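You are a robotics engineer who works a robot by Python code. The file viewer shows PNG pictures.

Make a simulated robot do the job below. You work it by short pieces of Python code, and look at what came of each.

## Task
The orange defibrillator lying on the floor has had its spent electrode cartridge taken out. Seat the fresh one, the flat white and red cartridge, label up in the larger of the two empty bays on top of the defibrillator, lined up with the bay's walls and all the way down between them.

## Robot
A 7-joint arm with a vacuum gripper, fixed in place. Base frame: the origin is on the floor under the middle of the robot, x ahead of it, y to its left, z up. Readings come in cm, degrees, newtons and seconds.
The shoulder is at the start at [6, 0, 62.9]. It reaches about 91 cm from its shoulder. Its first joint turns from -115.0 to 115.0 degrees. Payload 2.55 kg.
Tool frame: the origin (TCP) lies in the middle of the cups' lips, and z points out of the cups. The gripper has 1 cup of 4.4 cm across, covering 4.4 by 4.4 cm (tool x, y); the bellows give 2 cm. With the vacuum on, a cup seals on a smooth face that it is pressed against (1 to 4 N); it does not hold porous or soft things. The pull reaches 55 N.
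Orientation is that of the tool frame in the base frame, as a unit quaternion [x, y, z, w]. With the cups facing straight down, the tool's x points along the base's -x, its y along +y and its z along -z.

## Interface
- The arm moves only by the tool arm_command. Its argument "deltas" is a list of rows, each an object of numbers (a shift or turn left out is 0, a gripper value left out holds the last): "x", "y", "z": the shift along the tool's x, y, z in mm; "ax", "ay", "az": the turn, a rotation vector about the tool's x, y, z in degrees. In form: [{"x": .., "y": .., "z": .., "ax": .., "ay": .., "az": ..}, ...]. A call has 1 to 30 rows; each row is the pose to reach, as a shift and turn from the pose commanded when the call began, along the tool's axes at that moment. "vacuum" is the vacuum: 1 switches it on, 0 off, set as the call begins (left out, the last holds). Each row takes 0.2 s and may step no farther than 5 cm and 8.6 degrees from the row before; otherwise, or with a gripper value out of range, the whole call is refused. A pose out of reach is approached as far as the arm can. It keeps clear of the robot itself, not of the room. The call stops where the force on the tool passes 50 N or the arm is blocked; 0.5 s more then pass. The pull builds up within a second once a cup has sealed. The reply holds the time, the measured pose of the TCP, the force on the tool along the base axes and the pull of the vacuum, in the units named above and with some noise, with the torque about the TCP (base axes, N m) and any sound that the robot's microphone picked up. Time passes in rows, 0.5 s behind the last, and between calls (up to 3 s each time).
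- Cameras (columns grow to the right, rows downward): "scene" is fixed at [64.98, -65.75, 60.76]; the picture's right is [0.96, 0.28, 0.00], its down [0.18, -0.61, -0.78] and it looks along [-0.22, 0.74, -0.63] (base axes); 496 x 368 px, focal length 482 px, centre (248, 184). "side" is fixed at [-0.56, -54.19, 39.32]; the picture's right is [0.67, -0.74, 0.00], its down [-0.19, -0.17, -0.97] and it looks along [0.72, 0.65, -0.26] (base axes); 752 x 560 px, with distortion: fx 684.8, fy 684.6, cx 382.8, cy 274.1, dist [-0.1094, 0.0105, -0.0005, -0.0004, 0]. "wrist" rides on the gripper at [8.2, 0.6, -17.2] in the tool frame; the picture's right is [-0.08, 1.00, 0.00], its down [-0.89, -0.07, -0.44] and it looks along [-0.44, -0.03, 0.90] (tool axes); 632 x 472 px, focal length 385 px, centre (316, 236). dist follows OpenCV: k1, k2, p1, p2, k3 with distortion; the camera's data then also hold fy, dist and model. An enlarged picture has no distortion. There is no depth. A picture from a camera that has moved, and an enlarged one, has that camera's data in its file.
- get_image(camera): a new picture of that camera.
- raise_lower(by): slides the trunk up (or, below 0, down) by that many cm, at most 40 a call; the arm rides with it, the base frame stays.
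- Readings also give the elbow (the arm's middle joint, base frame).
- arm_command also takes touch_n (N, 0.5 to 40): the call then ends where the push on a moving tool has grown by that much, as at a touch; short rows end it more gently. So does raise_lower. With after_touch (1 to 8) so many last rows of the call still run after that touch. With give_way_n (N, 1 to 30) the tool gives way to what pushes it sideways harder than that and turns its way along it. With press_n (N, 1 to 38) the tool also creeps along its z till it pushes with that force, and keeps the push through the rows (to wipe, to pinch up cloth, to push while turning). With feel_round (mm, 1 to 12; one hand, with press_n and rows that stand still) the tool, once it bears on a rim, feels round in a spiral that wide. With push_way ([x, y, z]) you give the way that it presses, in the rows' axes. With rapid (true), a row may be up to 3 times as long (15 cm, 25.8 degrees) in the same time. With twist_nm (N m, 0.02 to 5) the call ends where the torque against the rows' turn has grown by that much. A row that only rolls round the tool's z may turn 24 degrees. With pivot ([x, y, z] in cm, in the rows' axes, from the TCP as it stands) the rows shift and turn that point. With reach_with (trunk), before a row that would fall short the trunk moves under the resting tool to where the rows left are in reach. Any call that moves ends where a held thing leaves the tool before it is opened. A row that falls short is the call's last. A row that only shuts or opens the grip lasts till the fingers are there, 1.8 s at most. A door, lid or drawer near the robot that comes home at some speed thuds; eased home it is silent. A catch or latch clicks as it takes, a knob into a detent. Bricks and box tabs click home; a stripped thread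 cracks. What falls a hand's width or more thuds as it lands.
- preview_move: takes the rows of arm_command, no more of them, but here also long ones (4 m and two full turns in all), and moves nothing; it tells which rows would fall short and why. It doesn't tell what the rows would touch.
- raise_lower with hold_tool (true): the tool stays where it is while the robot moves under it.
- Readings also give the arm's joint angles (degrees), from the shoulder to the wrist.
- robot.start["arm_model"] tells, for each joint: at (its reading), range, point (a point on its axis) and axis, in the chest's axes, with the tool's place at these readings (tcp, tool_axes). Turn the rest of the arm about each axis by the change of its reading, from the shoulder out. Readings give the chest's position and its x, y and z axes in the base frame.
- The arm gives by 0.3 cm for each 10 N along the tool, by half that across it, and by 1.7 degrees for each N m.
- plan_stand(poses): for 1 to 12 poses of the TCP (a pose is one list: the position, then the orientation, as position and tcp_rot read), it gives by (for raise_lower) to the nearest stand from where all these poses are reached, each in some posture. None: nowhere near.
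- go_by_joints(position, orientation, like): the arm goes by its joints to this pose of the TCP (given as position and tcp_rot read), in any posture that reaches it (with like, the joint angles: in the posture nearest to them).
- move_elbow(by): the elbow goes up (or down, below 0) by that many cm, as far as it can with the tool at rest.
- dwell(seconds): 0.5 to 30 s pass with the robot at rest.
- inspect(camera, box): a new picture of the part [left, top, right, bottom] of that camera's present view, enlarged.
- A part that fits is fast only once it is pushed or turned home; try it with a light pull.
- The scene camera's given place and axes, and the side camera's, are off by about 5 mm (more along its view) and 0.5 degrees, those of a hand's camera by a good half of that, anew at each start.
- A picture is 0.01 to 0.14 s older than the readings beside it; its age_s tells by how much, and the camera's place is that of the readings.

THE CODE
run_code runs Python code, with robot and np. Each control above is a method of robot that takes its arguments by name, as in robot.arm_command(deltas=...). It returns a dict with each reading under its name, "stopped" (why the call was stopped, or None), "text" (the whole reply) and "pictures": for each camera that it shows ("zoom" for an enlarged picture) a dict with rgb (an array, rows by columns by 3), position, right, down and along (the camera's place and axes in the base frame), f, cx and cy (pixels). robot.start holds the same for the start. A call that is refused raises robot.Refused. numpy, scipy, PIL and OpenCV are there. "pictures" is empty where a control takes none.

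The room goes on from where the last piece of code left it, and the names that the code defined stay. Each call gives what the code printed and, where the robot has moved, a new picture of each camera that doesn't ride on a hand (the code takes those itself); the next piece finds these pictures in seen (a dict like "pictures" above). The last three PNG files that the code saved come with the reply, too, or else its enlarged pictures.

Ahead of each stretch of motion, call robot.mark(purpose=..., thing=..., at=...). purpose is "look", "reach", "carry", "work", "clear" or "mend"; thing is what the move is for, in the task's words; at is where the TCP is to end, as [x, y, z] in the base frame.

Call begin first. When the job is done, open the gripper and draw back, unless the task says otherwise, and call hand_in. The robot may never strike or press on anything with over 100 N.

Request:
begin()

```text
The code runs in /workdir/runs/start0.
time_s: 0.0
position: [38.43, -1.0, 26.66]
tcp_rot: [0.0, 1.0, -0.001, 0.0]
ft_force: [0.2, 1.6, -0.2]
ft_torque: [0.01, 0.02, 0.03]
pull: 0.1
joint angles: [2.0, 16.3, 42.2, 104.2, 0.0, 17.3, -2.1]
elbow: [25.85, -0.79, 83.25]
trunk travel left (down, up): [-18.1, 80.9]
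chest position: [0.01, 0.11, 62.88]
chest axes: [[1.0, 0.0004, -0.0007], [-0.0004, 1.0, -0.001], [0.0007, 0.001, 1.0]]
at 0 s; pictures: scene, side
```

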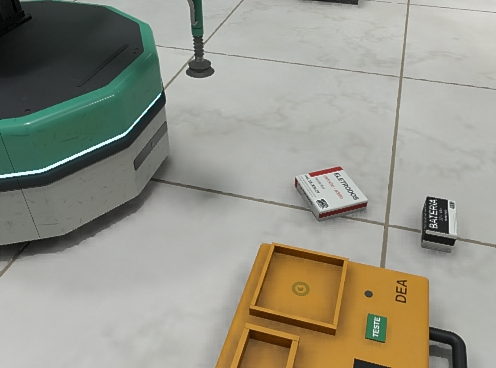

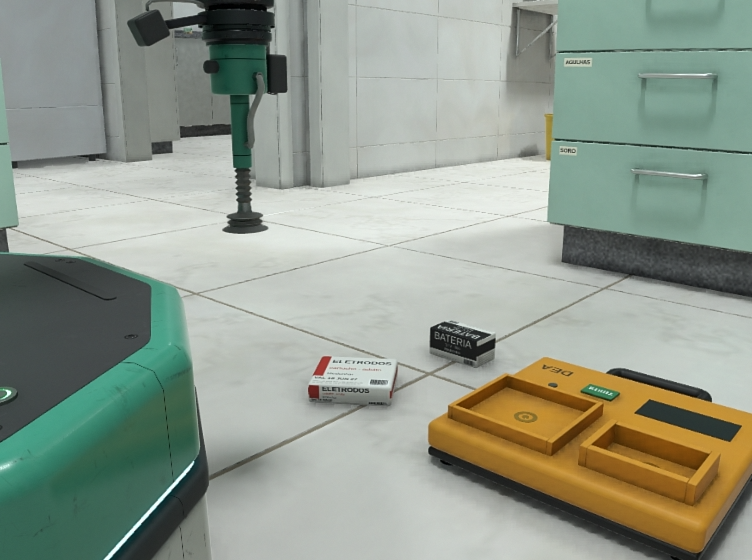

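```python
from PIL import Image
import pprint
print({k:(v if k!='pictures' else None) for k,v in robot.start.items()})
P={}
def save(p,n):
    P[n]=p
    Image.fromarray(np.asarray(p['rgb']).astype(np.uint8)).save(n+'.png')
r=robot.get_image(camera='wrist'); print(r['text']); save(r['pictures']['wrist'],'w0')
print({k:v for k,v in P['w0'].items() if k!='rgb'})
r=robot.inspect(camera='scene',box=[280,150,380,230]); save(r['pictures']['zoom'],'sc_c'); print({k:v for k,v in P['sc_c'].items() if k!='rgb'}, P['sc_c']['rgb'].shape)
r=robot.inspect(camera='side',box=[290,335,420,425]); save(r['pictures']['zoom'],'si_c'); print({k:v for k,v in P['si_c'].items() if k!='rgb'},P['si_c']['rgb'].shape)
```

```text
{'stopped': None, 'text': 'time_s: 0.0\nposition: [38.43, -1.0, 26.66]\ntcp_rot: [0.0, 1.0, -0.001, 0.0]\nft_force: [0.2, 1.6, -0.2]\nft_torque: [0.01, 0.02, 0.03]\npull: 0.1\njoint angles: [2.0, 16.3, 42.2, 104.2, 0.0, 17.3, -2.1]\nelbow: [25.85, -0.79, 83.25]\ntrunk travel left (down, up): [-18.1, 80.9]\nchest position: [0.01, 0.11, 62.88]\nchest axes: [[1.0, 0.0004, -0.0007], [-0.0004, 1.0, -0.001], [0.0007, 0.001, 1.0]]', 'time_s': 0.0, 'position': [38.43, -1.0, 26.66], 'tcp_rot': [0.0, 1.0, -0.001, 0.0], 'ft_force': [0.2, 1.6, -0.2], 'ft_torque': [0.01, 0.02, 0.03], 'pull': 0.1, 'joint angles': [2.0, 16.3, 42.2, 104.2, 0.0, 17.3, -2.1], 'elbow': [25.85, -0.79, 83.25], 'trunk travel left (down, up)': [-18.1, 80.9], 'chest position': [0.01, 0.11, 62.88], 'chest axes': [[1.0, 0.0004, -0.0007], [-0.0004, 1.0, -0.001], [0.0007, 0.001, 1.0]], 'pictures': None, 'arm_model': {'at': [2.05, 16.28, 42.2, 104.23, 0.01, 17.29, -2.08], 'range': [[-112.0, 112.0], [-18.0, 155.0], [-26.0, 95.0], [2.0, 147.0], [-164.0, 164.0], [-115.0, 55.0], [-172.0, 172.0]], 'point': [[5.96, -0.05, -9.97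], [5.96, -0.06, 0.03], [10.34, -0.24, 15.09], [25.57, -0.79, 20.25], [31.99, -1.01, 11.65], [38.4, -1.21, -8.88], [38.4, -1.21, -15.88]], 'axis': [[0.0007, 0.001, -1.0], [0.0357, 0.9994, 0.001], [0.0357, 0.9994, 0.001], [0.0357, 0.9994, 0.001], [0.2977, -0.0096, -0.9546], [0.0358, 0.9994, 0.0011], [0.0007, 0.0011, -1.0]], 'slides': [False, False, False, False, False, False, False], 'tcp': [38.41, -1.18, -36.18], 'tool_axes': [[-1.0, -0.0005, -0.0007], [-0.0005, 1.0, 0.0011], [0.0007, 0.0011, -1.0]]}}
taken
{'position': array([30.24, -0.49, 43.78]), 'right': array([ 0.0784,  0.9969, -0.0014]), 'down': array([ 0.8926, -0.0696,  0.4454]), 'along': array([ 0.4439, -0.0361, -0.8953]), 'f': 384.8, 'cx': 316.0, 'cy': 236.0, 'age_s': 0.032}
{'position': array([ 64.98, -65.75,  60.76]), 'right': array([0.9587, 0.2843, 0.    ]), 'down': array([ 0.1795, -0.6053, -0.7755]), 'along': array([-0.2205,  0.7435, -0.6314]), 'f': 2214.9, 'cx': -129.2, 'cy': 156.4, 'age_s': 0.042} (368, 496, 3)
{'position': array([ -0.56, -54.19,  39.32]), 'right': array([ 0.6702, -0.7422,  0.    ]), 'down': array([-0.1898, -0.1714, -0.9667]), 'along': array([ 0.7175,  0.6479, -0.2557]), 'f': 3934.8, 'cx': 537.0, 'cy': -332.0, 'age_s': 0.077} (561, 752, 3)
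at 0 s; pictures: w0.png, sc_c.png, si_c.png
```

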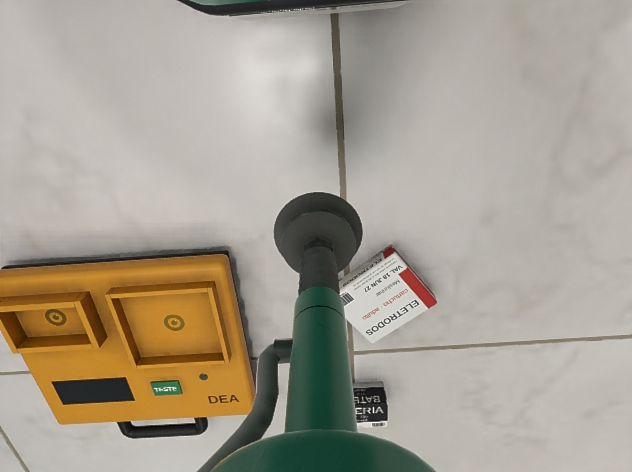

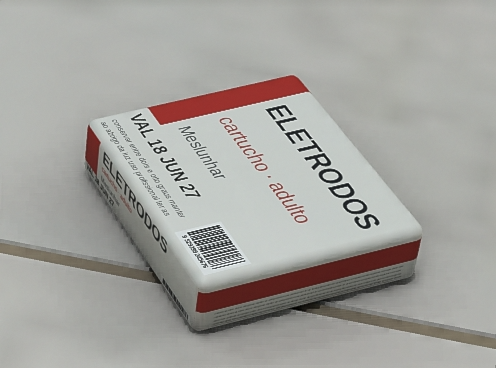

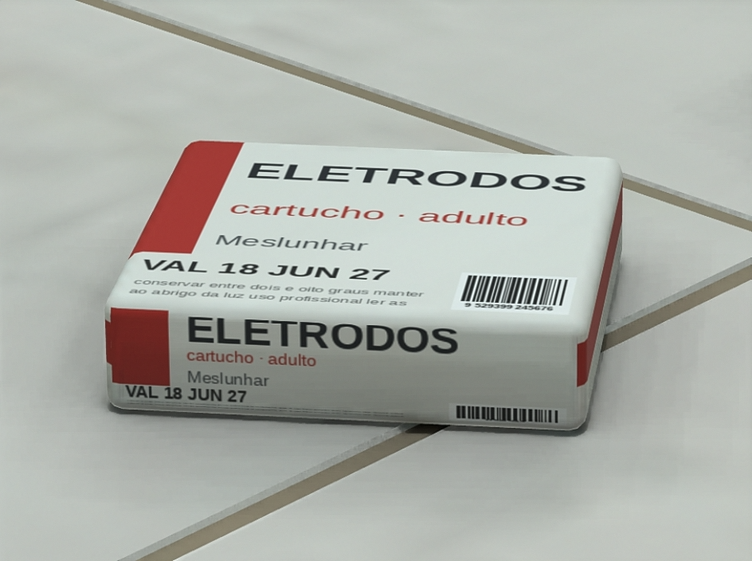

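```python
def zoom(cam,box,n):
    r=robot.inspect(camera=cam,box=box); save(r['pictures']['zoom'],n); print(n,{k:v for k,v in P[n].items() if k!='rgb'},P[n]['rgb'].shape)
zoom('scene',[230,235,370,340],'sc_b')
zoom('side',[440,355,615,485],'si_b')
zoom('wrist',[95,268,245,380],'w_b')
```

```text
sc_b {'position': array([ 64.98, -65.75,  60.76]), 'right': array([0.9587, 0.2843, 0.    ]), 'down': array([ 0.1795, -0.6053, -0.7755]), 'along': array([-0.2205,  0.7435, -0.6314]), 'f': 1687.5, 'cx': 65.8, 'cy': -178.7, 'age_s': 0.042} (368, 496, 3)
si_b {'position': array([ -0.56, -54.19,  39.32]), 'right': array([ 0.6702, -0.7422,  0.    ]), 'down': array([-0.1898, -0.1714, -0.9667]), 'along': array([ 0.7175,  0.6479, -0.2557]), 'f': 2840.7, 'cx': -236.7, 'cy': -336.6, 'age_s': 0.077} (561, 752, 3)
w_b {'position': array([30.24, -0.49, 43.78]), 'right': array([ 0.0784,  0.9969, -0.0014]), 'down': array([ 0.8926, -0.0696,  0.4454]), 'along': array([ 0.4439, -0.0361, -0.8953]), 'f': 1621.5, 'cx': 931.1, 'cy': -134.8, 'age_s': 0.032} (472, 632, 3)
at 0 s; pictures: sc_b.png, si_b.png, w_b.png
```

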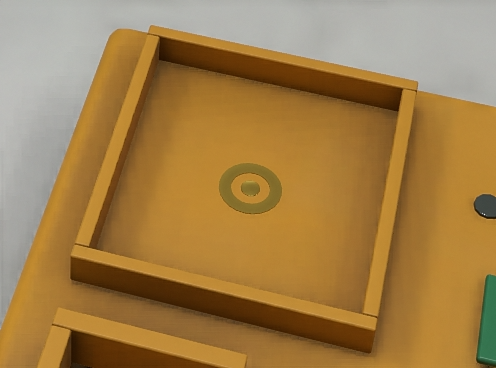

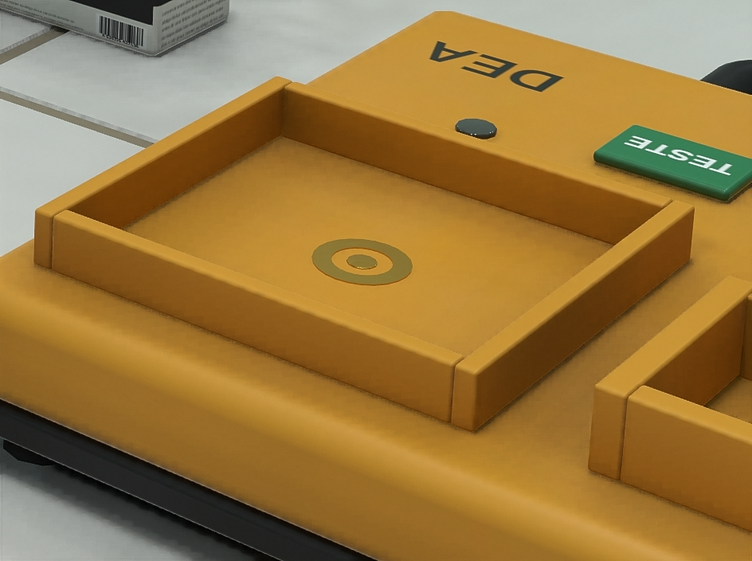

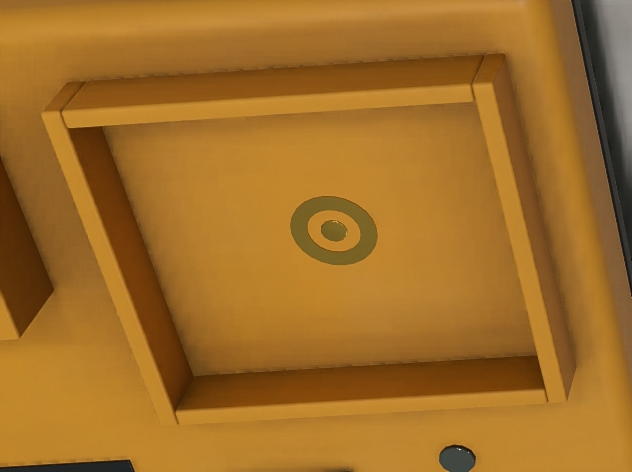

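```python
zoom('wrist',[310,238,460,350],'w_c')
```

```text
w_c {'position': array([30.24, -0.49, 43.78]), 'right': array([ 0.0784,  0.9969, -0.0014]), 'down': array([ 0.8926, -0.0696,  0.4454]), 'along': array([ 0.4439, -0.0361, -0.8953]), 'f': 1621.5, 'cx': 25.3, 'cy': -8.4, 'age_s': 0.032} (472, 632, 3)
at 0 s; pictures: w_c.png
```

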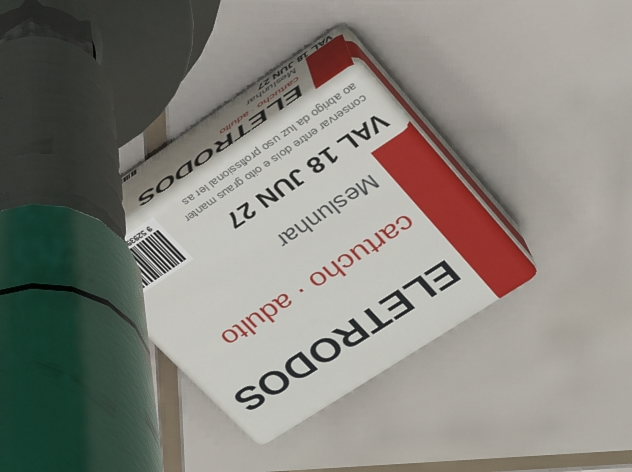

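```python
def ray(p,u,v):
    d=np.array(p['right'])*(u-p['cx'])/p['f']+np.array(p['down'])*(v-p['cy'])/p['f']+np.array(p['along'])
    return np.array(p['position'],float),d/np.linalg.norm(d)
def tri(obs):
    A=np.zeros((3,3));b=np.zeros(3);R=[]
    for n,u,v in obs:
        o,d=ray(P[n],u,v);M=np.eye(3)-np.outer(d,d);A+=M;b+=M@o;R.append((o,M))
    x=np.linalg.solve(A,b);return x,[round(float(np.linalg.norm(M@(x-o))),2) for o,M in R]
def onz(n,u,v,z):
    o,d=ray(P[n],u,v);return o+d*(z-o[2])/d[2]
def proj(p,X):
    d=np.array(X)-np.array(p['position']);z=d@np.array(p['along'])
    return np.stack([p['cx']+p['f']*(d@np.array(p['right']))/z,p['cy']+p['f']*(d@np.array(p['down']))/z],-1)
np.set_printoptions(precision=2,suppress=True)
pts={'A':[('w_b',492,82),('sc_b',151,26),('si_b',36,209)],
'B':[('w_b',566,401),('sc_b',417,82),('si_b',279,76)],
'C':[('w_b',164,425),('sc_b',376,330),('si_b',693,207)],
'D':[('w_b',42,113),('sc_b',71,256),('si_b',476,374)],
'ring':[('w_b',334,230),('sc_b',250,188),('si_b',362,262)],
'led':[('w_b',457,459),('sc_b',486,205),('si_b',476,127)],
'c_red_in':[('w_c',372,153),('sc_c',163,124),('si_c',194,252)],
'c_red_top':[('w_c',499,297),('sc_c',309,93),('si_c',243,143)],
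'c_bar':[('w_c',186,259),('sc_c',222,224),('si_c',466,276)],
}
T={}
for k,o in pts.items():
    T[k],e=tri(o);print(k,T[k],e, tri(o[:2])[0],tri([o[0],o[2]])[0],tri(o[1:])[0])
```

```text
A [ 53.96 -14.52   6.91] [0.23, 0.35, 0.17] [ 53.99 -14.58   6.75] [ 54.08 -14.36   6.99] [ 53.78 -14.73   7.  ]
B [ 65.58 -14.53   6.93] [0.18, 0.31, 0.17] [ 65.63 -14.59   6.8 ] [ 65.62 -14.4    7.05] [ 65.44 -14.66   6.97]
C [ 65.71 -27.04   6.79] [0.18, 0.38, 0.26] [ 65.79 -27.2    6.65] [ 65.68 -26.85   6.97] [ 65.58 -27.11   6.78]
D [ 54.02 -27.12   6.81] [0.26, 0.41, 0.23] [ 54.08 -27.25   6.66] [ 54.14 -26.9    6.92] [ 53.82 -27.25   6.88]
ring [ 59.79 -20.8    5.36] [0.21, 0.36, 0.2] [ 59.84 -20.9    5.23] [ 59.86 -20.63   5.48] [ 59.63 -20.92   5.4 ]
led [ 69.14 -19.     5.49] [0.18, 0.36, 0.22] [ 69.22 -19.1    5.35] [ 69.14 -18.85   5.65] [ 69.01 -19.11   5.5 ]
c_red_in [56.12  7.49  3.45] [0.15, 0.17, 0.04] [56.13  7.48  3.42] [56.23  7.59  3.44] [56.03  7.38  3.46]
c_red_top [61.63 11.51  3.38] [0.16, 0.19, 0.13] [61.68 11.45  3.35] [61.65 11.56  3.47] [61.56 11.5   3.33]
c_bar [59.5   2.02  3.35] [0.16, 0.18, 0.14] [59.55  1.95  3.32] [59.5   2.07  3.44] [59.42  2.03  3.29]
at 0 s; pictures: none, as the robot has not moved
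```

```python
import cv2
def ortho(n,c,z,half=8,res=40,ang=0):
    p=P[n];N=int(2*half*res);g=(np.arange(N)-N/2+.5)/res
    U,V=np.meshgrid(g,-g);a=np.radians(ang)
    X=np.stack([c[0]+U*np.cos(a)-V*np.sin(a),c[1]+U*np.sin(a)+V*np.cos(a),np.full_like(U,z)],-1)
    uv=proj(p,X).astype(np.float32)
    return cv2.remap(np.asarray(p['rgb']).astype(np.uint8),uv[...,0]-.5,uv[...,1]-.5,cv2.INTER_CUBIC)
def grid(im,res=40,step=1):
    im=im.copy();N=im.shape[0];ov=im.copy()
    for i in range(-20,21):
        k=int(N/2+i*res*step)
        if 0<=k<N:
            col=(0,0,255) if i%5 else (0,255,0)
            cv2.line(ov,(k,0),(k,N),col,1);cv2.line(ov,(0,k),(N,k),col,1)
    return cv2.addWeighted(im,.75,ov,.25,0)
for n in ['w_c','sc_c','si_c']:
    Image.fromarray(grid(ortho(n,[60,6],3.3,ang=36))).save('o_'+n+'.png')
```

```text
at 0 s; pictures: o_w_c.png, o_sc_c.png, o_si_c.png
```

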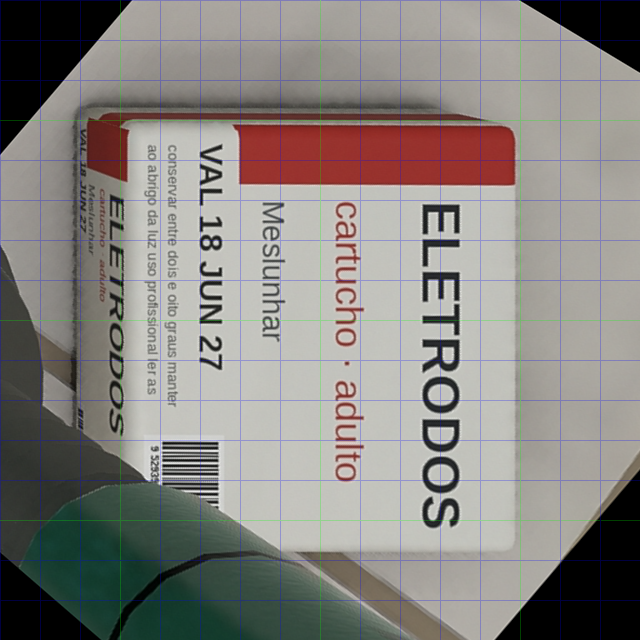

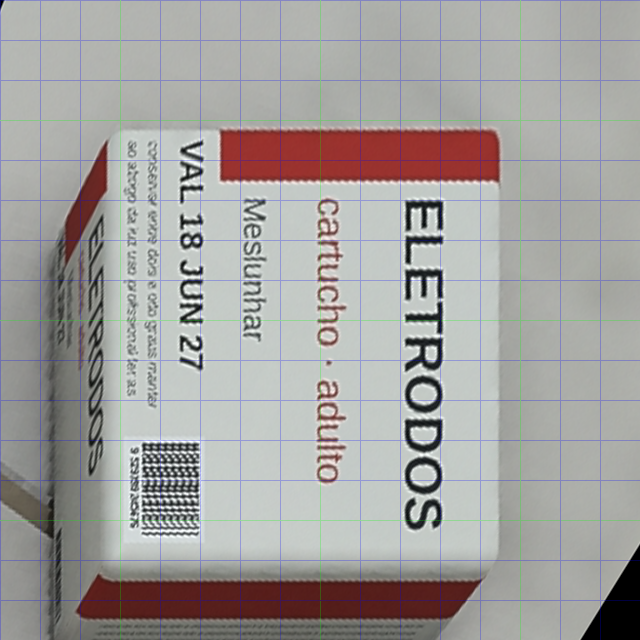

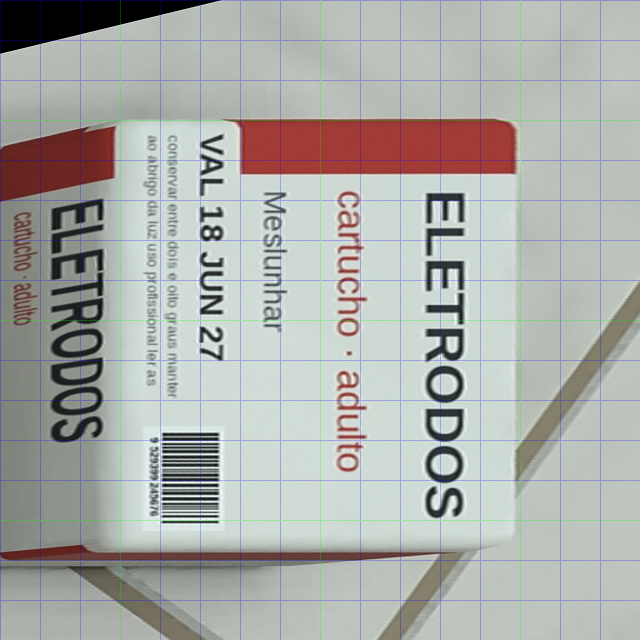

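```python
zoom('scene',[366,185,470,262],'sc_t')
zoom('side',[385,305,515,402],'si_t')
zoom('wrist',[320,340,445,433],'w_t')
```

```text
sc_t {'position': array([ 64.98, -65.75,  60.76]), 'right': array([0.96, 0.28, 0.  ]), 'down': array([ 0.18, -0.61, -0.78]), 'along': array([-0.22,  0.74, -0.63]), 'f': 2296.4, 'cx': -562.8, 'cy': -4.4, 'age_s': 0.042} (368, 496, 3)
si_t {'position': array([ -0.56, -54.19,  39.32]), 'right': array([ 0.67, -0.74,  0.  ]), 'down': array([-0.19, -0.17, -0.97]), 'along': array([ 0.72,  0.65, -0.26]), 'f': 3913.4, 'cx': -11.2, 'cy': -176.9, 'age_s': 0.077} (561, 752, 3)
w_t {'position': array([30.24, -0.49, 43.78]), 'right': array([ 0.08,  1.  , -0.  ]), 'down': array([ 0.89, -0.07,  0.45]), 'along': array([ 0.44, -0.04, -0.9 ]), 'f': 1945.8, 'cx': -20.2, 'cy': -524.9, 'age_s': 0.032} (472, 632, 3)
at 0 s; pictures: sc_t.png, si_t.png, w_t.png
```

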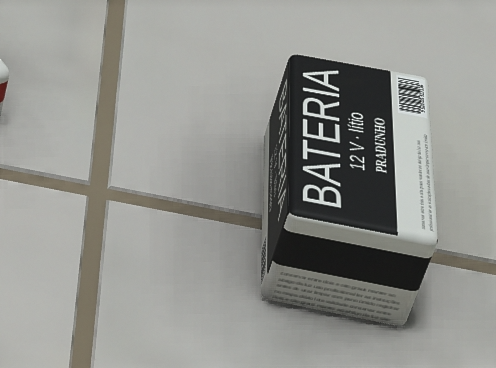

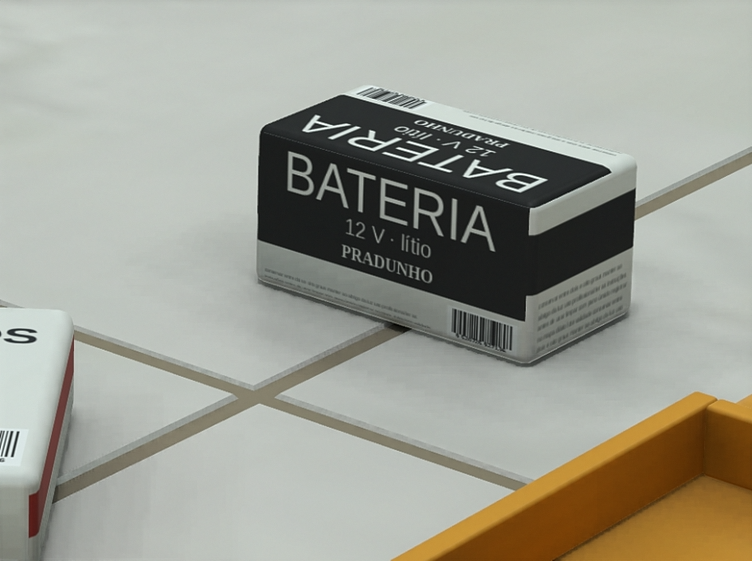

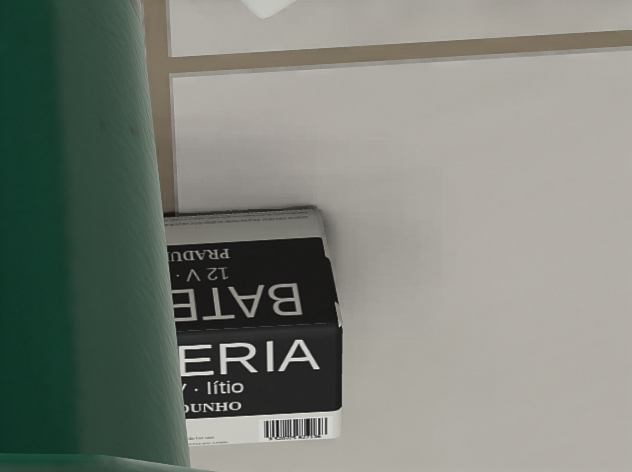

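```python
zoom('scene',[158,25,241,87],'sc_k')
zoom('side',[182,155,308,249],'si_k')
zoom('wrist',[250,180,386,282],'w_k')
```

```text
sc_k {'position': array([ 64.98, -65.75,  60.76]), 'right': array([0.96, 0.28, 0.  ]), 'down': array([ 0.18, -0.61, -0.78]), 'along': array([-0.22,  0.74, -0.63]), 'f': 2857.9, 'cx': 535.9, 'cy': 943.7, 'age_s': 0.042} (368, 496, 3)
si_k {'position': array([ -0.56, -54.19,  39.32]), 'right': array([ 0.67, -0.74,  0.  ]), 'down': array([-0.19, -0.17, -0.97]), 'along': array([ 0.72,  0.65, -0.26]), 'f': 4011.6, 'cx': 1190.7, 'cy': 707.1, 'age_s': 0.077} (561, 752, 3)
w_k {'position': array([30.24, -0.49, 43.78]), 'right': array([ 0.08,  1.  , -0.  ]), 'down': array([ 0.89, -0.07,  0.45]), 'along': array([ 0.44, -0.04, -0.9 ]), 'f': 1780.8, 'cx': 306.7, 'cy': 259.1, 'age_s': 0.032} (472, 632, 3)
at 0 s; pictures: sc_k.png, si_k.png, w_k.png
```

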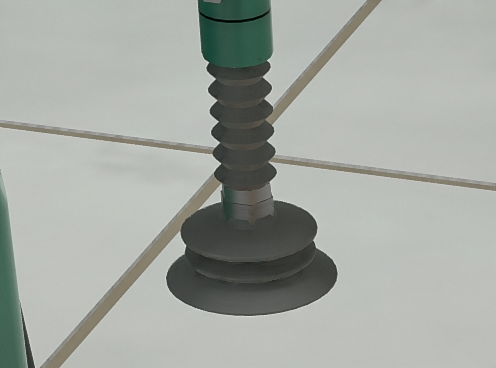

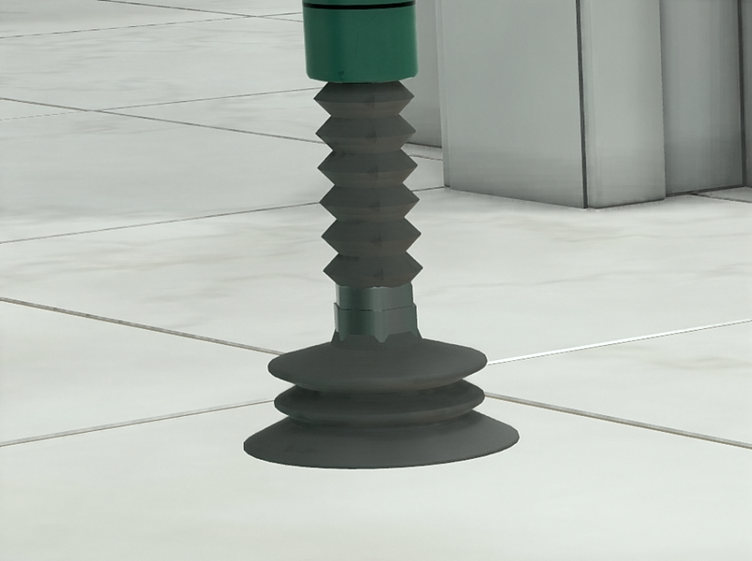

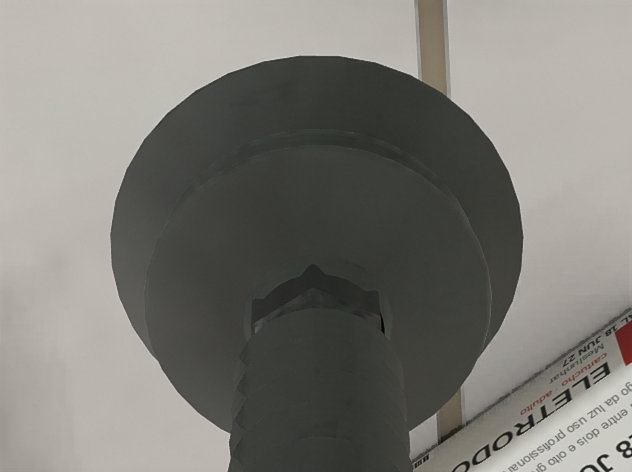

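```python
from scipy.optimize import least_squares
from scipy.spatial.transform import Rotation as Rot
tcp0=np.array(robot.start['position'])
th=np.linspace(0,2*np.pi,360);circ=np.stack([np.cos(th),np.sin(th),0*th],1)
for n in ['sc_k','si_k','w_k']:
    uv=proj(P[n],tcp0+2.2*circ);print(n,proj(P[n],tcp0),uv.min(0),uv.max(0))
print(tri([('sc_t',98,192),('si_t',255,396),('w_t',158,65)]))
```

```text
sc_k [269.32 280.96] [185.7  244.21] [352.66 319.42]
si_k [375.45 445.75] [237.57 420.66] [511.62 472.52]
w_k [321.49 232.89] [114.88  36.62] [528.23 409.89]
(array([71.14,  1.42,  0.51]), [0.26, 0.19, 0.12])
at 0 s; pictures: none, as the robot has not moved
```

```python
def camof(n): return {'sc':0,'si':1}.get(n[:2],2)
def corr(n,c):
    p=P[n];k=camof(n);d=c[6*k:6*k+6]
    M=np.stack([p['right'],p['down'],p['along']],1);M2=M@Rot.from_rotvec(np.radians(d[3:])).as_matrix()
    q=dict(p);q['position']=np.array(p['position'])+M@d[:3];q['right'],q['down'],q['along']=M2.T;return q
# dense matches on the cartridge top
def patchmatch(na,nb,c,z,ang,locs,cb=None,zb=None,angb=None,hw=45,sr=40):
    cb=c if cb is None else cb; zb=z if zb is None else zb; angb=ang if angb is None else angb
    a=cv2.cvtColor(ortho(na,c,z,ang=ang),cv2.COLOR_RGB2GRAY);b=cv2.cvtColor(ortho(nb,cb,zb,ang=angb),cv2.COLOR_RGB2GRAY)
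    a=cv2.GaussianBlur(a,(0,0),1.2);b=cv2.GaussianBlur(b,(0,0),1.2)
    out=[]
    def w(u,v,c,z,ang):
        U=(u-320)/40;V=-(v-320)/40;t=np.radians(ang);return np.array([c[0]+U*np.cos(t)-V*np.sin(t),c[1]+U*np.sin(t)+V*np.cos(t),z])
    for u,v in locs:
        m=cv2.matchTemplate(b[v-hw-sr:v+hw+sr,u-hw-sr:u+hw+sr],a[v-hw:v+hw,u-hw:u+hw],cv2.TM_CCOEFF_NORMED)
        j,i=np.unravel_index(m.argmax(),m.shape)
        if 0<i<2*sr and 0<j<2*sr:
            di=.5*(m[j,i-1]-m[j,i+1])/(m[j,i-1]-2*m[j,i]+m[j,i+1]);dj=.5*(m[j-1,i]-m[j+1,i])/(m[j-1,i]-2*m[j,i]+m[j+1,i])
        else: di=dj=0
        out.append(((na,*proj(P[na],w(u,v,c,z,ang))),(nb,*proj(P[nb],w(u+i+di-sr,v+j+dj-sr,cb,zb,angb))),float(m.max())))
    return out
locs=[(230,185),(440,225),(440,490),(200,420),(345,340)]
m1=patchmatch('w_c','sc_c',[60,6],3.3,36,locs);m2=patchmatch('w_c','si_c',[60,6],3.3,36,locs)
obs={k:list(v) for k,v in pts.items() if not k.startswith('c_')}
for i,(a,b) in enumerate(zip(m1,m2)):
    print(a[2],b[2]);obs['c%d'%i]=[a[0],a[1],b[1]]
obs['tile']=[('sc_t',98,192),('si_t',255,396),('w_t',158,65)]
obs['cup']=[('sc_k',252,276),('si_k',381.5,441.5),('w_k',316.5,249)]
obs['tile2']=[('sc_k',241,154),('si_k',392,377)]
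fixed={'cup':tcp0}
def BA(obs,fixed,extra=None):
    keys=list(obs);x0=np.concatenate([np.zeros(18)]+[tri(obs[k])[0] for k in keys])
    sig=np.array([.35,.35,.6,.35,.35,.35]*2+[.2,.2,.3,.2,.2,.2])
    def res(x):
        c=x[:18];X=dict(zip(keys,x[18:].reshape(-1,3)));r=list(c/sig);C={}
        for k in keys:
            for n,u,v in obs[k]:
                if n not in C:C[n]=corr(n,c)
                s=(6 if k=='tile2' else 2.5 if k.startswith('cup') else 1.5)
                r+=list((proj(C[n],X[k])-[u,v])/s)
            if k in fixed:r+=list((X[k]-fixed[k])/.05)
            if k.startswith('tile'):r.append(X[k][2]/.08)
        for g in (list('ABCD'),['c%d'%i for i in range(5)]):
            z=np.array([X[k][2] for k in g]);r+=list((z-z.mean())/.02)
        if extra:r+=extra(X)
        return np.array(r)
    s=least_squares(res,x0);print('cost',s.cost,len(s.fun)-len(x0));print(s.x[:18].reshape(3,6))
    X=dict(zip(keys,s.x[18:].reshape(-1,3)));sd=np.sqrt(np.diag(np.linalg.inv(s.jac.T@s.jac)))[18:].reshape(-1,3)
    for k,d in zip(keys,sd):print(k,X[k],d)
    return s.x[:18],X
cc,X=BA(obs,fixed)
for n in ['w_c','sc_c','si_c']:
    P[n+'x']=corr(n,cc)
zc=np.mean([X['c%d'%i][2] for i in range(5)])
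for n in ['w_c','sc_c','si_c']:
    Image.fromarray(grid(ortho(n+'x',[60,6],zc,ang=36))).save('o_'+n+'.png')
```

```text
0.9853448271751404 0.9961790442466736
0.9816333055496216 0.9926788210868835
0.9847386479377747 0.9894934296607971
0.960431694984436 0.9927589297294617
0.9749252796173096 0.9820702075958252
cost 14037.305264310635 54
[[-2.89 -3.62 -3.79 -4.    3.36  0.01]
 [ 1.7  -2.12 -5.7  -2.14 -0.53 -4.73]
 [ 0.37 -0.41 -3.73 -0.24 -0.98 -1.52]]
A [ 55.67 -16.64   6.16] [0.11 0.11 0.08]
B [ 68.37 -16.34   6.23] [0.15 0.13 0.08]
C [ 68.55 -29.9    6.45] [0.16 0.15 0.09]
D [ 55.92 -30.29   6.42] [0.13 0.14 0.09]
ring [ 62.2  -23.38   4.6 ] [0.14 0.13 0.09]
led [ 72.36 -21.18   4.77] [0.17 0.14 0.1 ]
c0 [59.08  8.56 -1.24] [0.13 0.13 0.08]
c1 [64.52 11.31 -1.25] [0.15 0.14 0.08]
c2 [69.07  5.43 -1.14] [0.16 0.14 0.08]
c3 [62.44  2.83 -1.12] [0.14 0.12 0.08]
c4 [64.35  7.11 -1.19] [0.15 0.13 0.08]
tile [75.31  1.35 -2.44] [0.17 0.14 0.07]
cup [38.56 -0.99 25.85] [0.05 0.05 0.05]
tile2 [51.03 31.12  4.  ] [0.21 0.32 0.08]
at 0 s; pictures: o_w_c.png, o_sc_c.png, o_si_c.png
```

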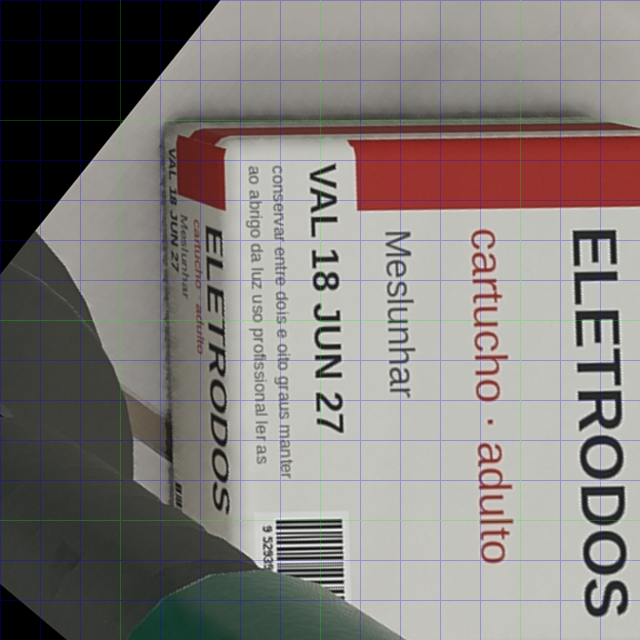

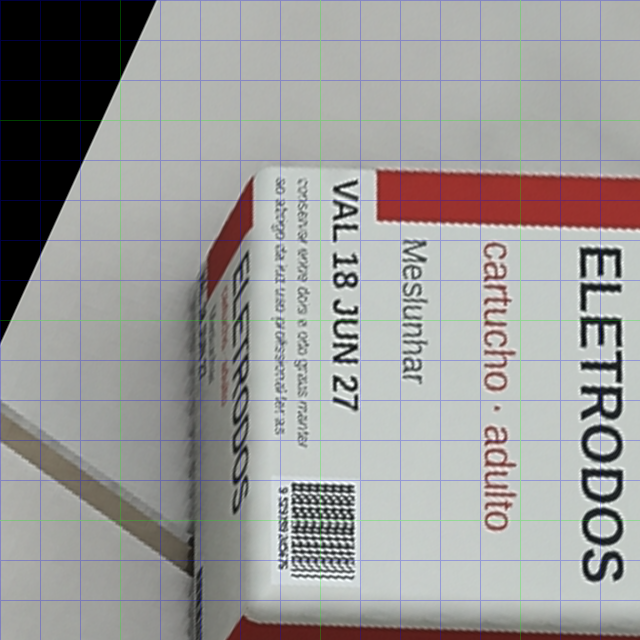

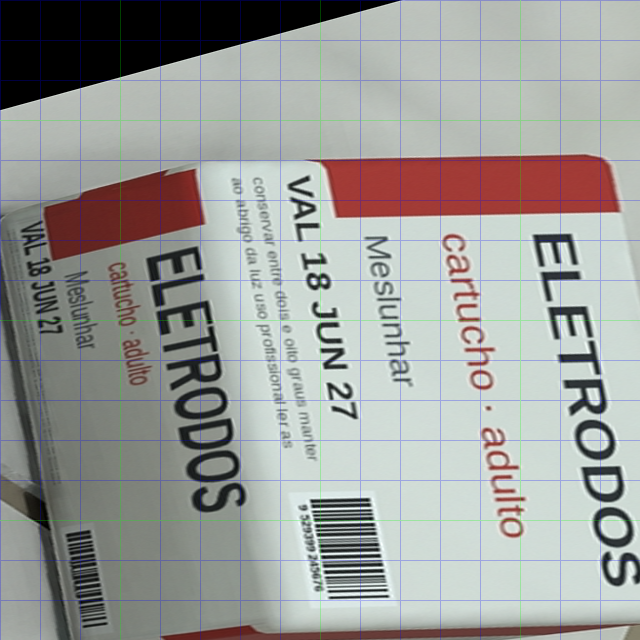

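```python
print(onz('sc_k',241,154,0),onz('si_k',392,377,0))
del obs['tile2']
obs_single=1
cc,X=BA(obs,fixed)
for n in ['w_c','sc_c','si_c']:
    P[n+'x']=corr(n,cc)
zc=np.mean([X['c%d'%i][2] for i in range(5)])
for n in ['w_c','sc_c','si_c']:
    Image.fromarray(grid(ortho(n+'x',[60.3,5.5],zc,ang=36))).save('o_'+n+'.png')
```

```text
[11.22 62.65  0.  ] [133.3  126.56   0.  ]
cost 6.6818421199680795 52
[[ 0.19 -0.24  0.35 -0.22  0.2  -0.01]
 [-0.11 -0.12 -0.75 -0.23  0.16 -0.03]
 [ 0.02 -0.11 -0.34  0.17  0.07 -0.05]]
A [ 54.16 -14.49   6.6 ] [0.11 0.11 0.08]
B [ 65.88 -14.52   6.6 ] [0.15 0.12 0.08]
C [ 65.92 -27.15   6.59] [0.16 0.15 0.08]
D [ 54.18 -27.19   6.59] [0.12 0.14 0.08]
ring [ 60.01 -20.85   5.08] [0.13 0.13 0.09]
led [ 69.43 -19.05   5.21] [0.16 0.14 0.09]
c0 [56.18  7.64  2.89] [0.12 0.12 0.08]
c1 [61.08  9.96  2.89] [0.14 0.13 0.08]
c2 [65.02  4.52  2.89] [0.15 0.12 0.08]
c3 [59.07  2.37  2.88] [0.13 0.11 0.08]
c4 [60.85  6.18  2.89] [0.13 0.12 0.08]
tile [71.54  1.62  0.02] [0.16 0.13 0.07]
cup [38.44 -1.01 26.64] [0.05 0.05 0.05]
at 0 s; pictures: o_w_c.png, o_sc_c.png, o_si_c.png
```

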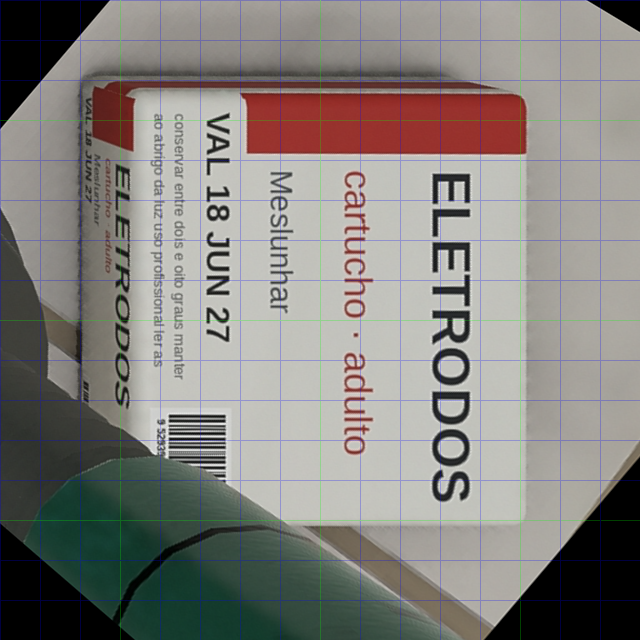

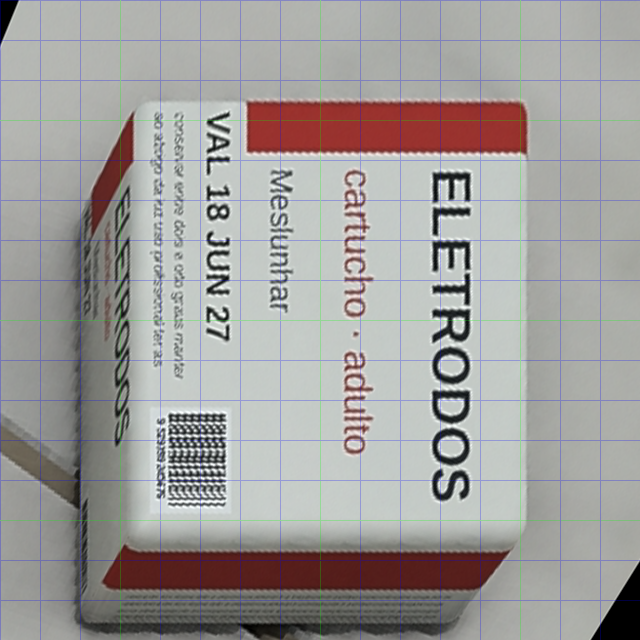

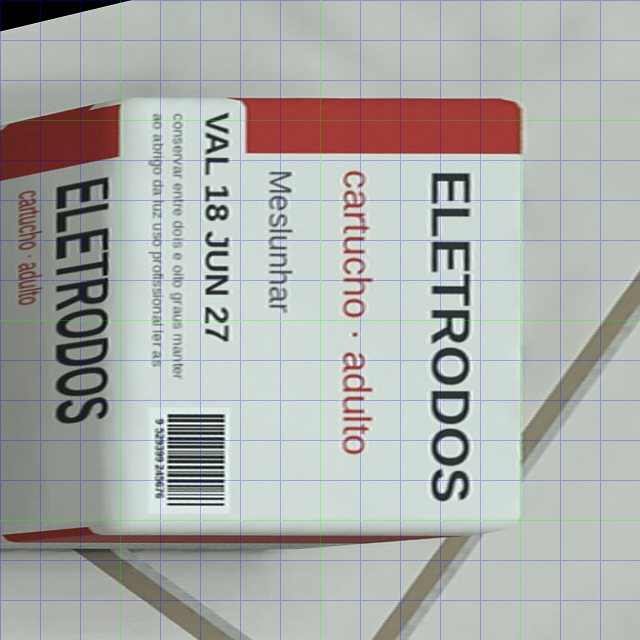

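```python
R0=Rot.from_quat([0,1,0,0])
def Ry(yaw): return Rot.from_euler('z',yaw,degrees=True)*R0
cart=np.array([60.51,5.90,2.89]);bay=np.array([60.03,-20.84,5.08])
poses=[list(cart+[0,0,-1])+list(Ry(0).as_quat()),list(cart+[0,0,11])+list(Ry(0).as_quat()),list(bay+[0,0,1])+list(Ry(-36).as_quat()),list(bay+[0,0,18])+list(Ry(-36).as_quat())]
poses=[[float(a) for a in p] for p in poses]
print(robot.plan_stand(poses=poses)['text'])
def rows_from(p0,Ra,path):
    out=[]
    for p,Rb in path:
        d=Ra.inv().apply(np.array(p)-p0)*10;a=np.degrees((Ra.inv()*Rb).as_rotvec())
        out.append(dict(x=float(d[0]),y=float(d[1]),z=float(d[2]),ax=float(a[0]),ay=float(a[1]),az=float(a[2])))
    return out
Rs=Rot.from_quat(robot.start['tcp_rot'])
print(robot.preview_move(deltas=rows_from(tcp0,Rs,[(cart+[0,0,4],Ry(0)),(cart+[0,0,-1],Ry(0)),(cart+[0,0,11],Ry(0)),(bay+[0,0,8],Ry(-36)),(bay+[0,0,1],Ry(-36))]))['text'])
```

```text
by: None
would fall short: row 2, 5 (row 2: the arm is stretched; short by 1.7 cm and 0.0 degrees; the last pose is in reach with the trunk moved by -5.0 cm; with reach_with the robot looks for a place from which the rows are in reach)
at 0 s; pictures: scene, side
```

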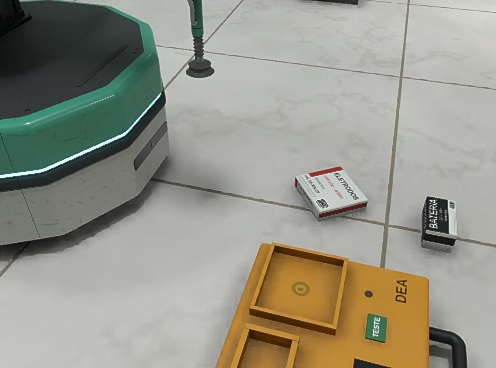

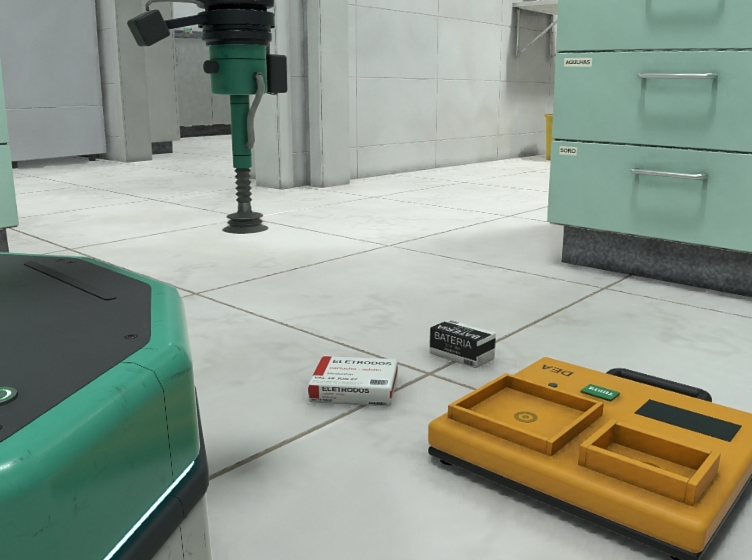

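```python
for p in poses:
    r=robot.plan_stand(poses=[p]);print(np.array(p),{k:v for k,v in r.items() if k!='pictures'})
for tgt in [(cart+[0,0,-1],Ry(0)),(bay+[0,0,1],Ry(-36))]:
    print(robot.preview_move(deltas=rows_from(tcp0,Rs,[tgt]))['text'])
am=robot.start['arm_model']
def fk(q):
    Rr=Rot.identity();t=np.zeros(3)
    for i in range(7):
        Ri=Rot.from_rotvec(np.radians(q[i]-am['at'][i])*np.array(am['axis'][i]));pt=np.array(am['point'][i])
        t=t+Rr.apply(pt-Ri.apply(pt));Rr=Rr*Ri
    return Rr.apply(am['tcp'])+t,Rr*Rot.from_matrix(np.array(am['tool_axes']).T)
lo,hi=np.array(am['range']).T
def ik(p,Rb,dz):
    p=np.array(p)-[0,0.1,62.88+dz]
    def f(q):
        a,b=fk(q);return np.r_[a-p,np.degrees((b.inv()*Rb).as_rotvec()),.002*(q-am['at'])]
    s=least_squares(f,am['at'],bounds=(lo,hi));return s.x,np.linalg.norm(s.fun[:6])
for dz in (0,-5,-10,-13):
    for tgt in [(tcp0+[0,0,dz],Ry(0)),(cart+[0,0,-1],Ry(0)),(bay+[0,0,1],Ry(-36))]:
        print(dz,*ik(*tgt,dz))
```

```text
[60.51  5.9   1.89  0.    1.    0.    0.  ] {'stopped': None, 'text': 'by: -10.0', 'by': -10.0}
[60.51  5.9  13.89  0.    1.    0.    0.  ] {'stopped': None, 'text': 'by: -10.0', 'by': -10.0}
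[ 60.03 -20.84   6.08   0.31   0.95   0.     0.  ] {'stopped': None, 'text': 'by: None', 'by': None}
[ 60.03 -20.84  23.08   0.31   0.95   0.     0.  ] {'stopped': None, 'text': 'by: 0.0', 'by': 0.0}
would fall short: row 1 (row 1: the arm is stretched; short by 1.1 cm and 0.0 degrees; the last pose is in reach with the trunk moved by -15.0 cm; with reach_with the robot looks for a place from which the rows are in reach)
would fall short: row 1 (row 1: joint 6 at its end (1 is at the shoulder); short by 1.8 cm and 2.0 degrees; the last pose is in reach with the trunk moved by -5.0 cm; with reach_with the robot looks for a place from which the rows are in reach)
0 [  1.85  16.39  42.2  104.13  -0.21  17.32  -1.65] 1.1711316484533057e-05
0 [ -6.09 121.51 -12.7   19.42  -0.07  51.54   6.15] 0.7385058538271922
0 [ 21.15 116.21 -12.78  21.04  -0.08  55.    14.9 ] 1.34086942498381
-5 [  1.85  16.39  42.2  104.13  -0.21  17.32  -1.65] 1.1711316484533057e-05
-5 [-6.1  97.16  4.32 34.31 -0.08 44.25  6.16] 0.004824980711219536
-5 [ 21.15 100.02  -1.97  28.74  -0.08  53.22  14.91] 0.008332114607525993
-10 [  1.85  16.39  42.2  104.13  -0.21  17.32  -1.65] 1.1711316484533057e-05
-10 [-6.1  82.71 11.61 43.42 -0.08 42.3   6.17] 0.002771587285652061
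-10 [21.14 84.31  6.47 38.62 -0.09 50.61 14.93] 0.003772254385100099
-13 [  1.85  16.39  42.2  104.13  -0.21  17.32  -1.65] 1.1711316484533057e-05
-13 [-6.11 75.94 14.21 47.48 -0.08 42.42  6.17] 0.0022830367506469977
-13 [21.14 77.67  9.04 42.5  -0.09 50.8  14.93] 0.0030463943524306147
at 0 s; pictures: scene, side
```

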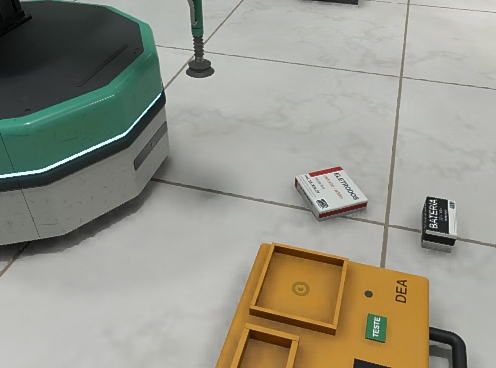

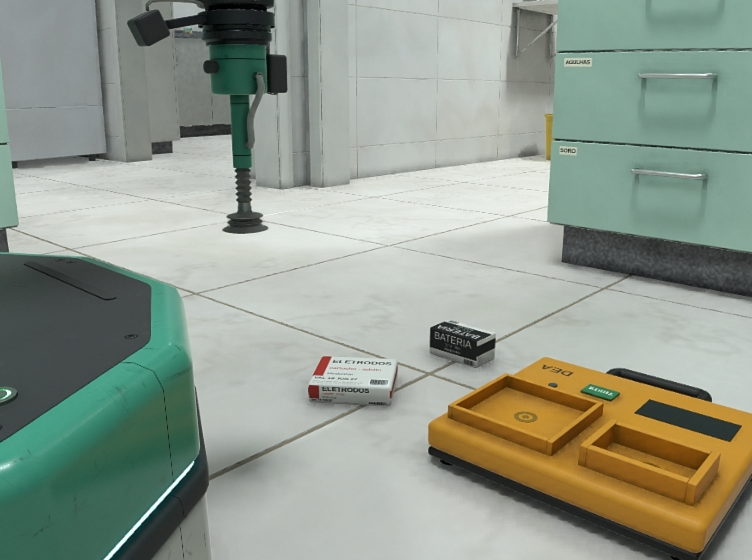

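```python
P['sc0']=robot.start['pictures']['scene'];P['si0']=robot.start['pictures']['side']
for z in (15,20,22,25,28): print(z,onz('sc0',150,28,z),onz('si0',175,290,z),onz('w0',210,14,z))
print(onz('sc0',170,150,2))
```

```text
15 [ 7.95 40.39 15.  ] [44.01 21.8  15.  ] [27.92 -7.25 15.  ]
20 [14.18 28.79 20.  ] [34.85  6.18 20.  ] [28.33 -6.08 20.  ]
22 [16.67 24.15 22.  ] [31.18 -0.07 22.  ] [28.49 -5.61 22.  ]
25 [20.41 17.19 25.  ] [25.68 -9.44 25.  ] [28.73 -4.9  25.  ]
28 [24.15 10.24 28.  ] [ 20.18 -18.82  28.  ] [28.97 -4.2  28.  ]
[25.39  9.68  2.  ]
at 0 s; pictures: none, as the robot has not moved
```

```python
S={}
def upd(r):
    S['p']=np.array(r['position']);S['R']=Rot.from_quat(r['tcp_rot']);S['r']=r;print(r['text']);return r
def bez(c,t):
    c=[np.array(a,float) for a in c]
    while len(c)>1:c=[a*(1-t)+b*t for a,b in zip(c[:-1],c[1:])]
    return c[0]
ease=lambda t:t*t*(3-2*t)
pre=cart+[0,0,1.6]
robot.mark(purpose='reach',thing='fresh electrode cartridge',at=[float(a) for a in cart])
upd(robot.raise_lower(by=-10))
p0=S['p'];N=11
path=[(bez([p0,[pre[0]-2,pre[1]-.6,p0[2]-2],pre],ease((i+1)/N)),Ry(0)) for i in range(N)]
rows=rows_from(p0,S['R'],path)
print(robot.preview_move(deltas=rows+rows_from(p0,S['R'],[(cart+[0,0,-1],Ry(0)),(cart+[0,0,10],Ry(0)),(bay+[0,0,7],Ry(-36)),(bay+[0,0,.5],Ry(-36))]))['text'])
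r=upd(robot.arm_command(deltas=rows))
tcp1=S['p'].copy()
save(robot.get_image(camera='wrist')['pictures']['wrist'],'w1')
```

```text
time_s: 1.8
position: [38.44, -1.07, 16.74]
tcp_rot: [0.0, 1.0, -0.001, -0.001]
ft_force: [0.2, -0.6, -0.3]
ft_torque: [-0.01, 0.01, 0.03]
pull: 0.1
joint angles: [2.0, 16.1, 42.8, 103.9, -0.2, 17.3, -1.8]
elbow: [25.82, -0.66, 73.31]
trunk travel left (down, up): [-8.1, 90.9]
chest position: [-0.02, 0.0, 52.98]
chest axes: [[1.0, 0.0, -0.0007], [0.0, 1.0, -0.001], [0.0007, 0.001, 1.0]]
every row is in reach
time_s: 4.4
position: [60.57, 5.96, 4.57]
tcp_rot: [-0.001, 1.0, -0.001, -0.001]
ft_force: [0.2, 0.7, 0.1]
ft_torque: [-0.03, -0.05, -0.02]
pull: 0.0
joint angles: [-6.1, 75.0, 18.9, 42.9, -0.1, 43.3, 6.1]
elbow: [36.42, 3.21, 52.71]
joints allow a turn about the tool's z of: [160.0, -170.0]
trunk travel left (down, up): [-8.1, 90.9]
chest position: [0.08, 0.12, 52.99]
chest axes: [[1.0, 0.0, -0.0016], [0.0, 1.0, -0.0013], [0.0016, 0.0013, 1.0]]
at 4 s; pictures: scene, side, w1.png
```

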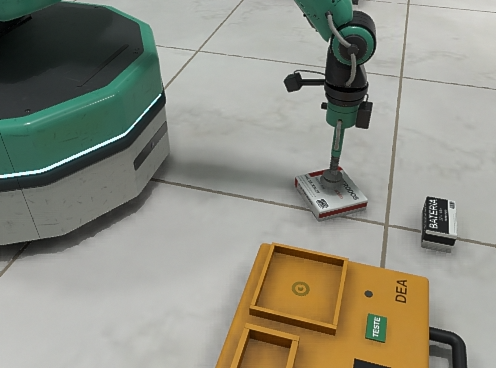

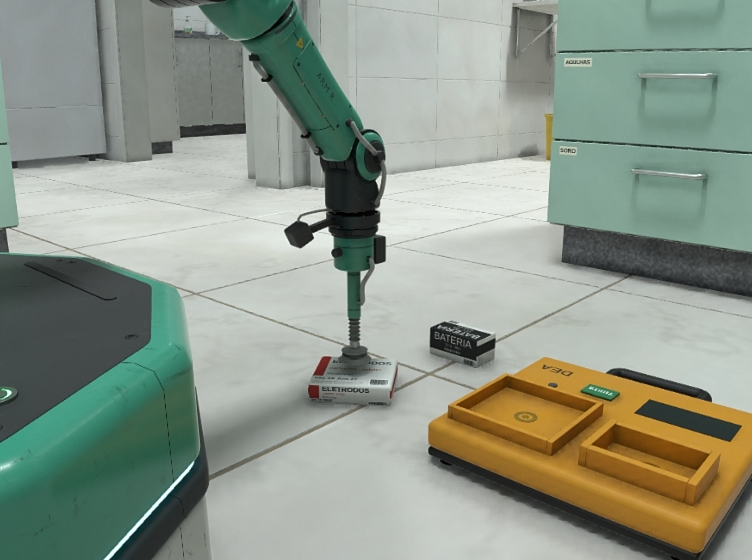

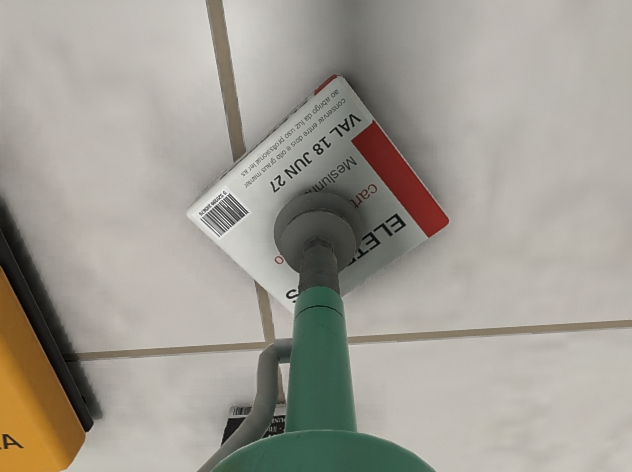

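```python
zoom('wrist',[140,60,495,325],'w1_c')
zoom('scene',[280,150,380,230],'sc1_c')
zoom('side',[290,325,420,415],'si1_c')
import os
for n in ['w1_c','sc1_c','si1_c']:
    P[n+'x']=corr(n,cc);os.remove(n+'.png')
def draw(n,curves,s=2):
    im=cv2.resize(np.asarray(P[n]['rgb']).astype(np.uint8),None,fx=s,fy=s,interpolation=cv2.INTER_CUBIC)
    for c,col in curves:
        uv=(proj(P[n],c)*s-.5)*16;cv2.polylines(im,[uv.round().astype(np.int32)],True,col,1,cv2.LINE_AA,4)
    return im
Image.fromarray(grid(ortho('w1_cx',cart,cart[2],ang=36))).save('a.png')
Image.fromarray(draw('sc1_cx',[(tcp1+2.2*circ,(0,255,255))])).save('b.png')
Image.fromarray(draw('si1_cx',[(tcp1+2.2*circ,(0,255,255))],1)).save('c.png')
```

```text
w1_c {'position': array([52.49,  6.63, 21.73]), 'right': array([ 0.08,  1.  , -0.  ]), 'down': array([ 0.89, -0.07,  0.44]), 'along': array([ 0.44, -0.04, -0.9 ]), 'f': 685.1, 'cx': 313.3, 'cy': 313.4, 'age_s': 0.047} (472, 632, 3)
sc1_c {'position': array([ 64.98, -65.75,  60.76]), 'right': array([0.96, 0.28, 0.  ]), 'down': array([ 0.18, -0.61, -0.78]), 'along': array([-0.22,  0.74, -0.63]), 'f': 2214.9, 'cx': -129.2, 'cy': 156.4, 'age_s': 0.057} (368, 496, 3)
si1_c {'position': array([ -0.56, -54.19,  39.32]), 'right': array([ 0.67, -0.74,  0.  ]), 'down': array([-0.19, -0.17, -0.97]), 'along': array([ 0.72,  0.65, -0.26]), 'f': 3937.4, 'cx': 536.8, 'cy': -274.3, 'age_s': 0.092} (561, 752, 3)
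at 4 s; pictures: a.png, b.png, c.png
```

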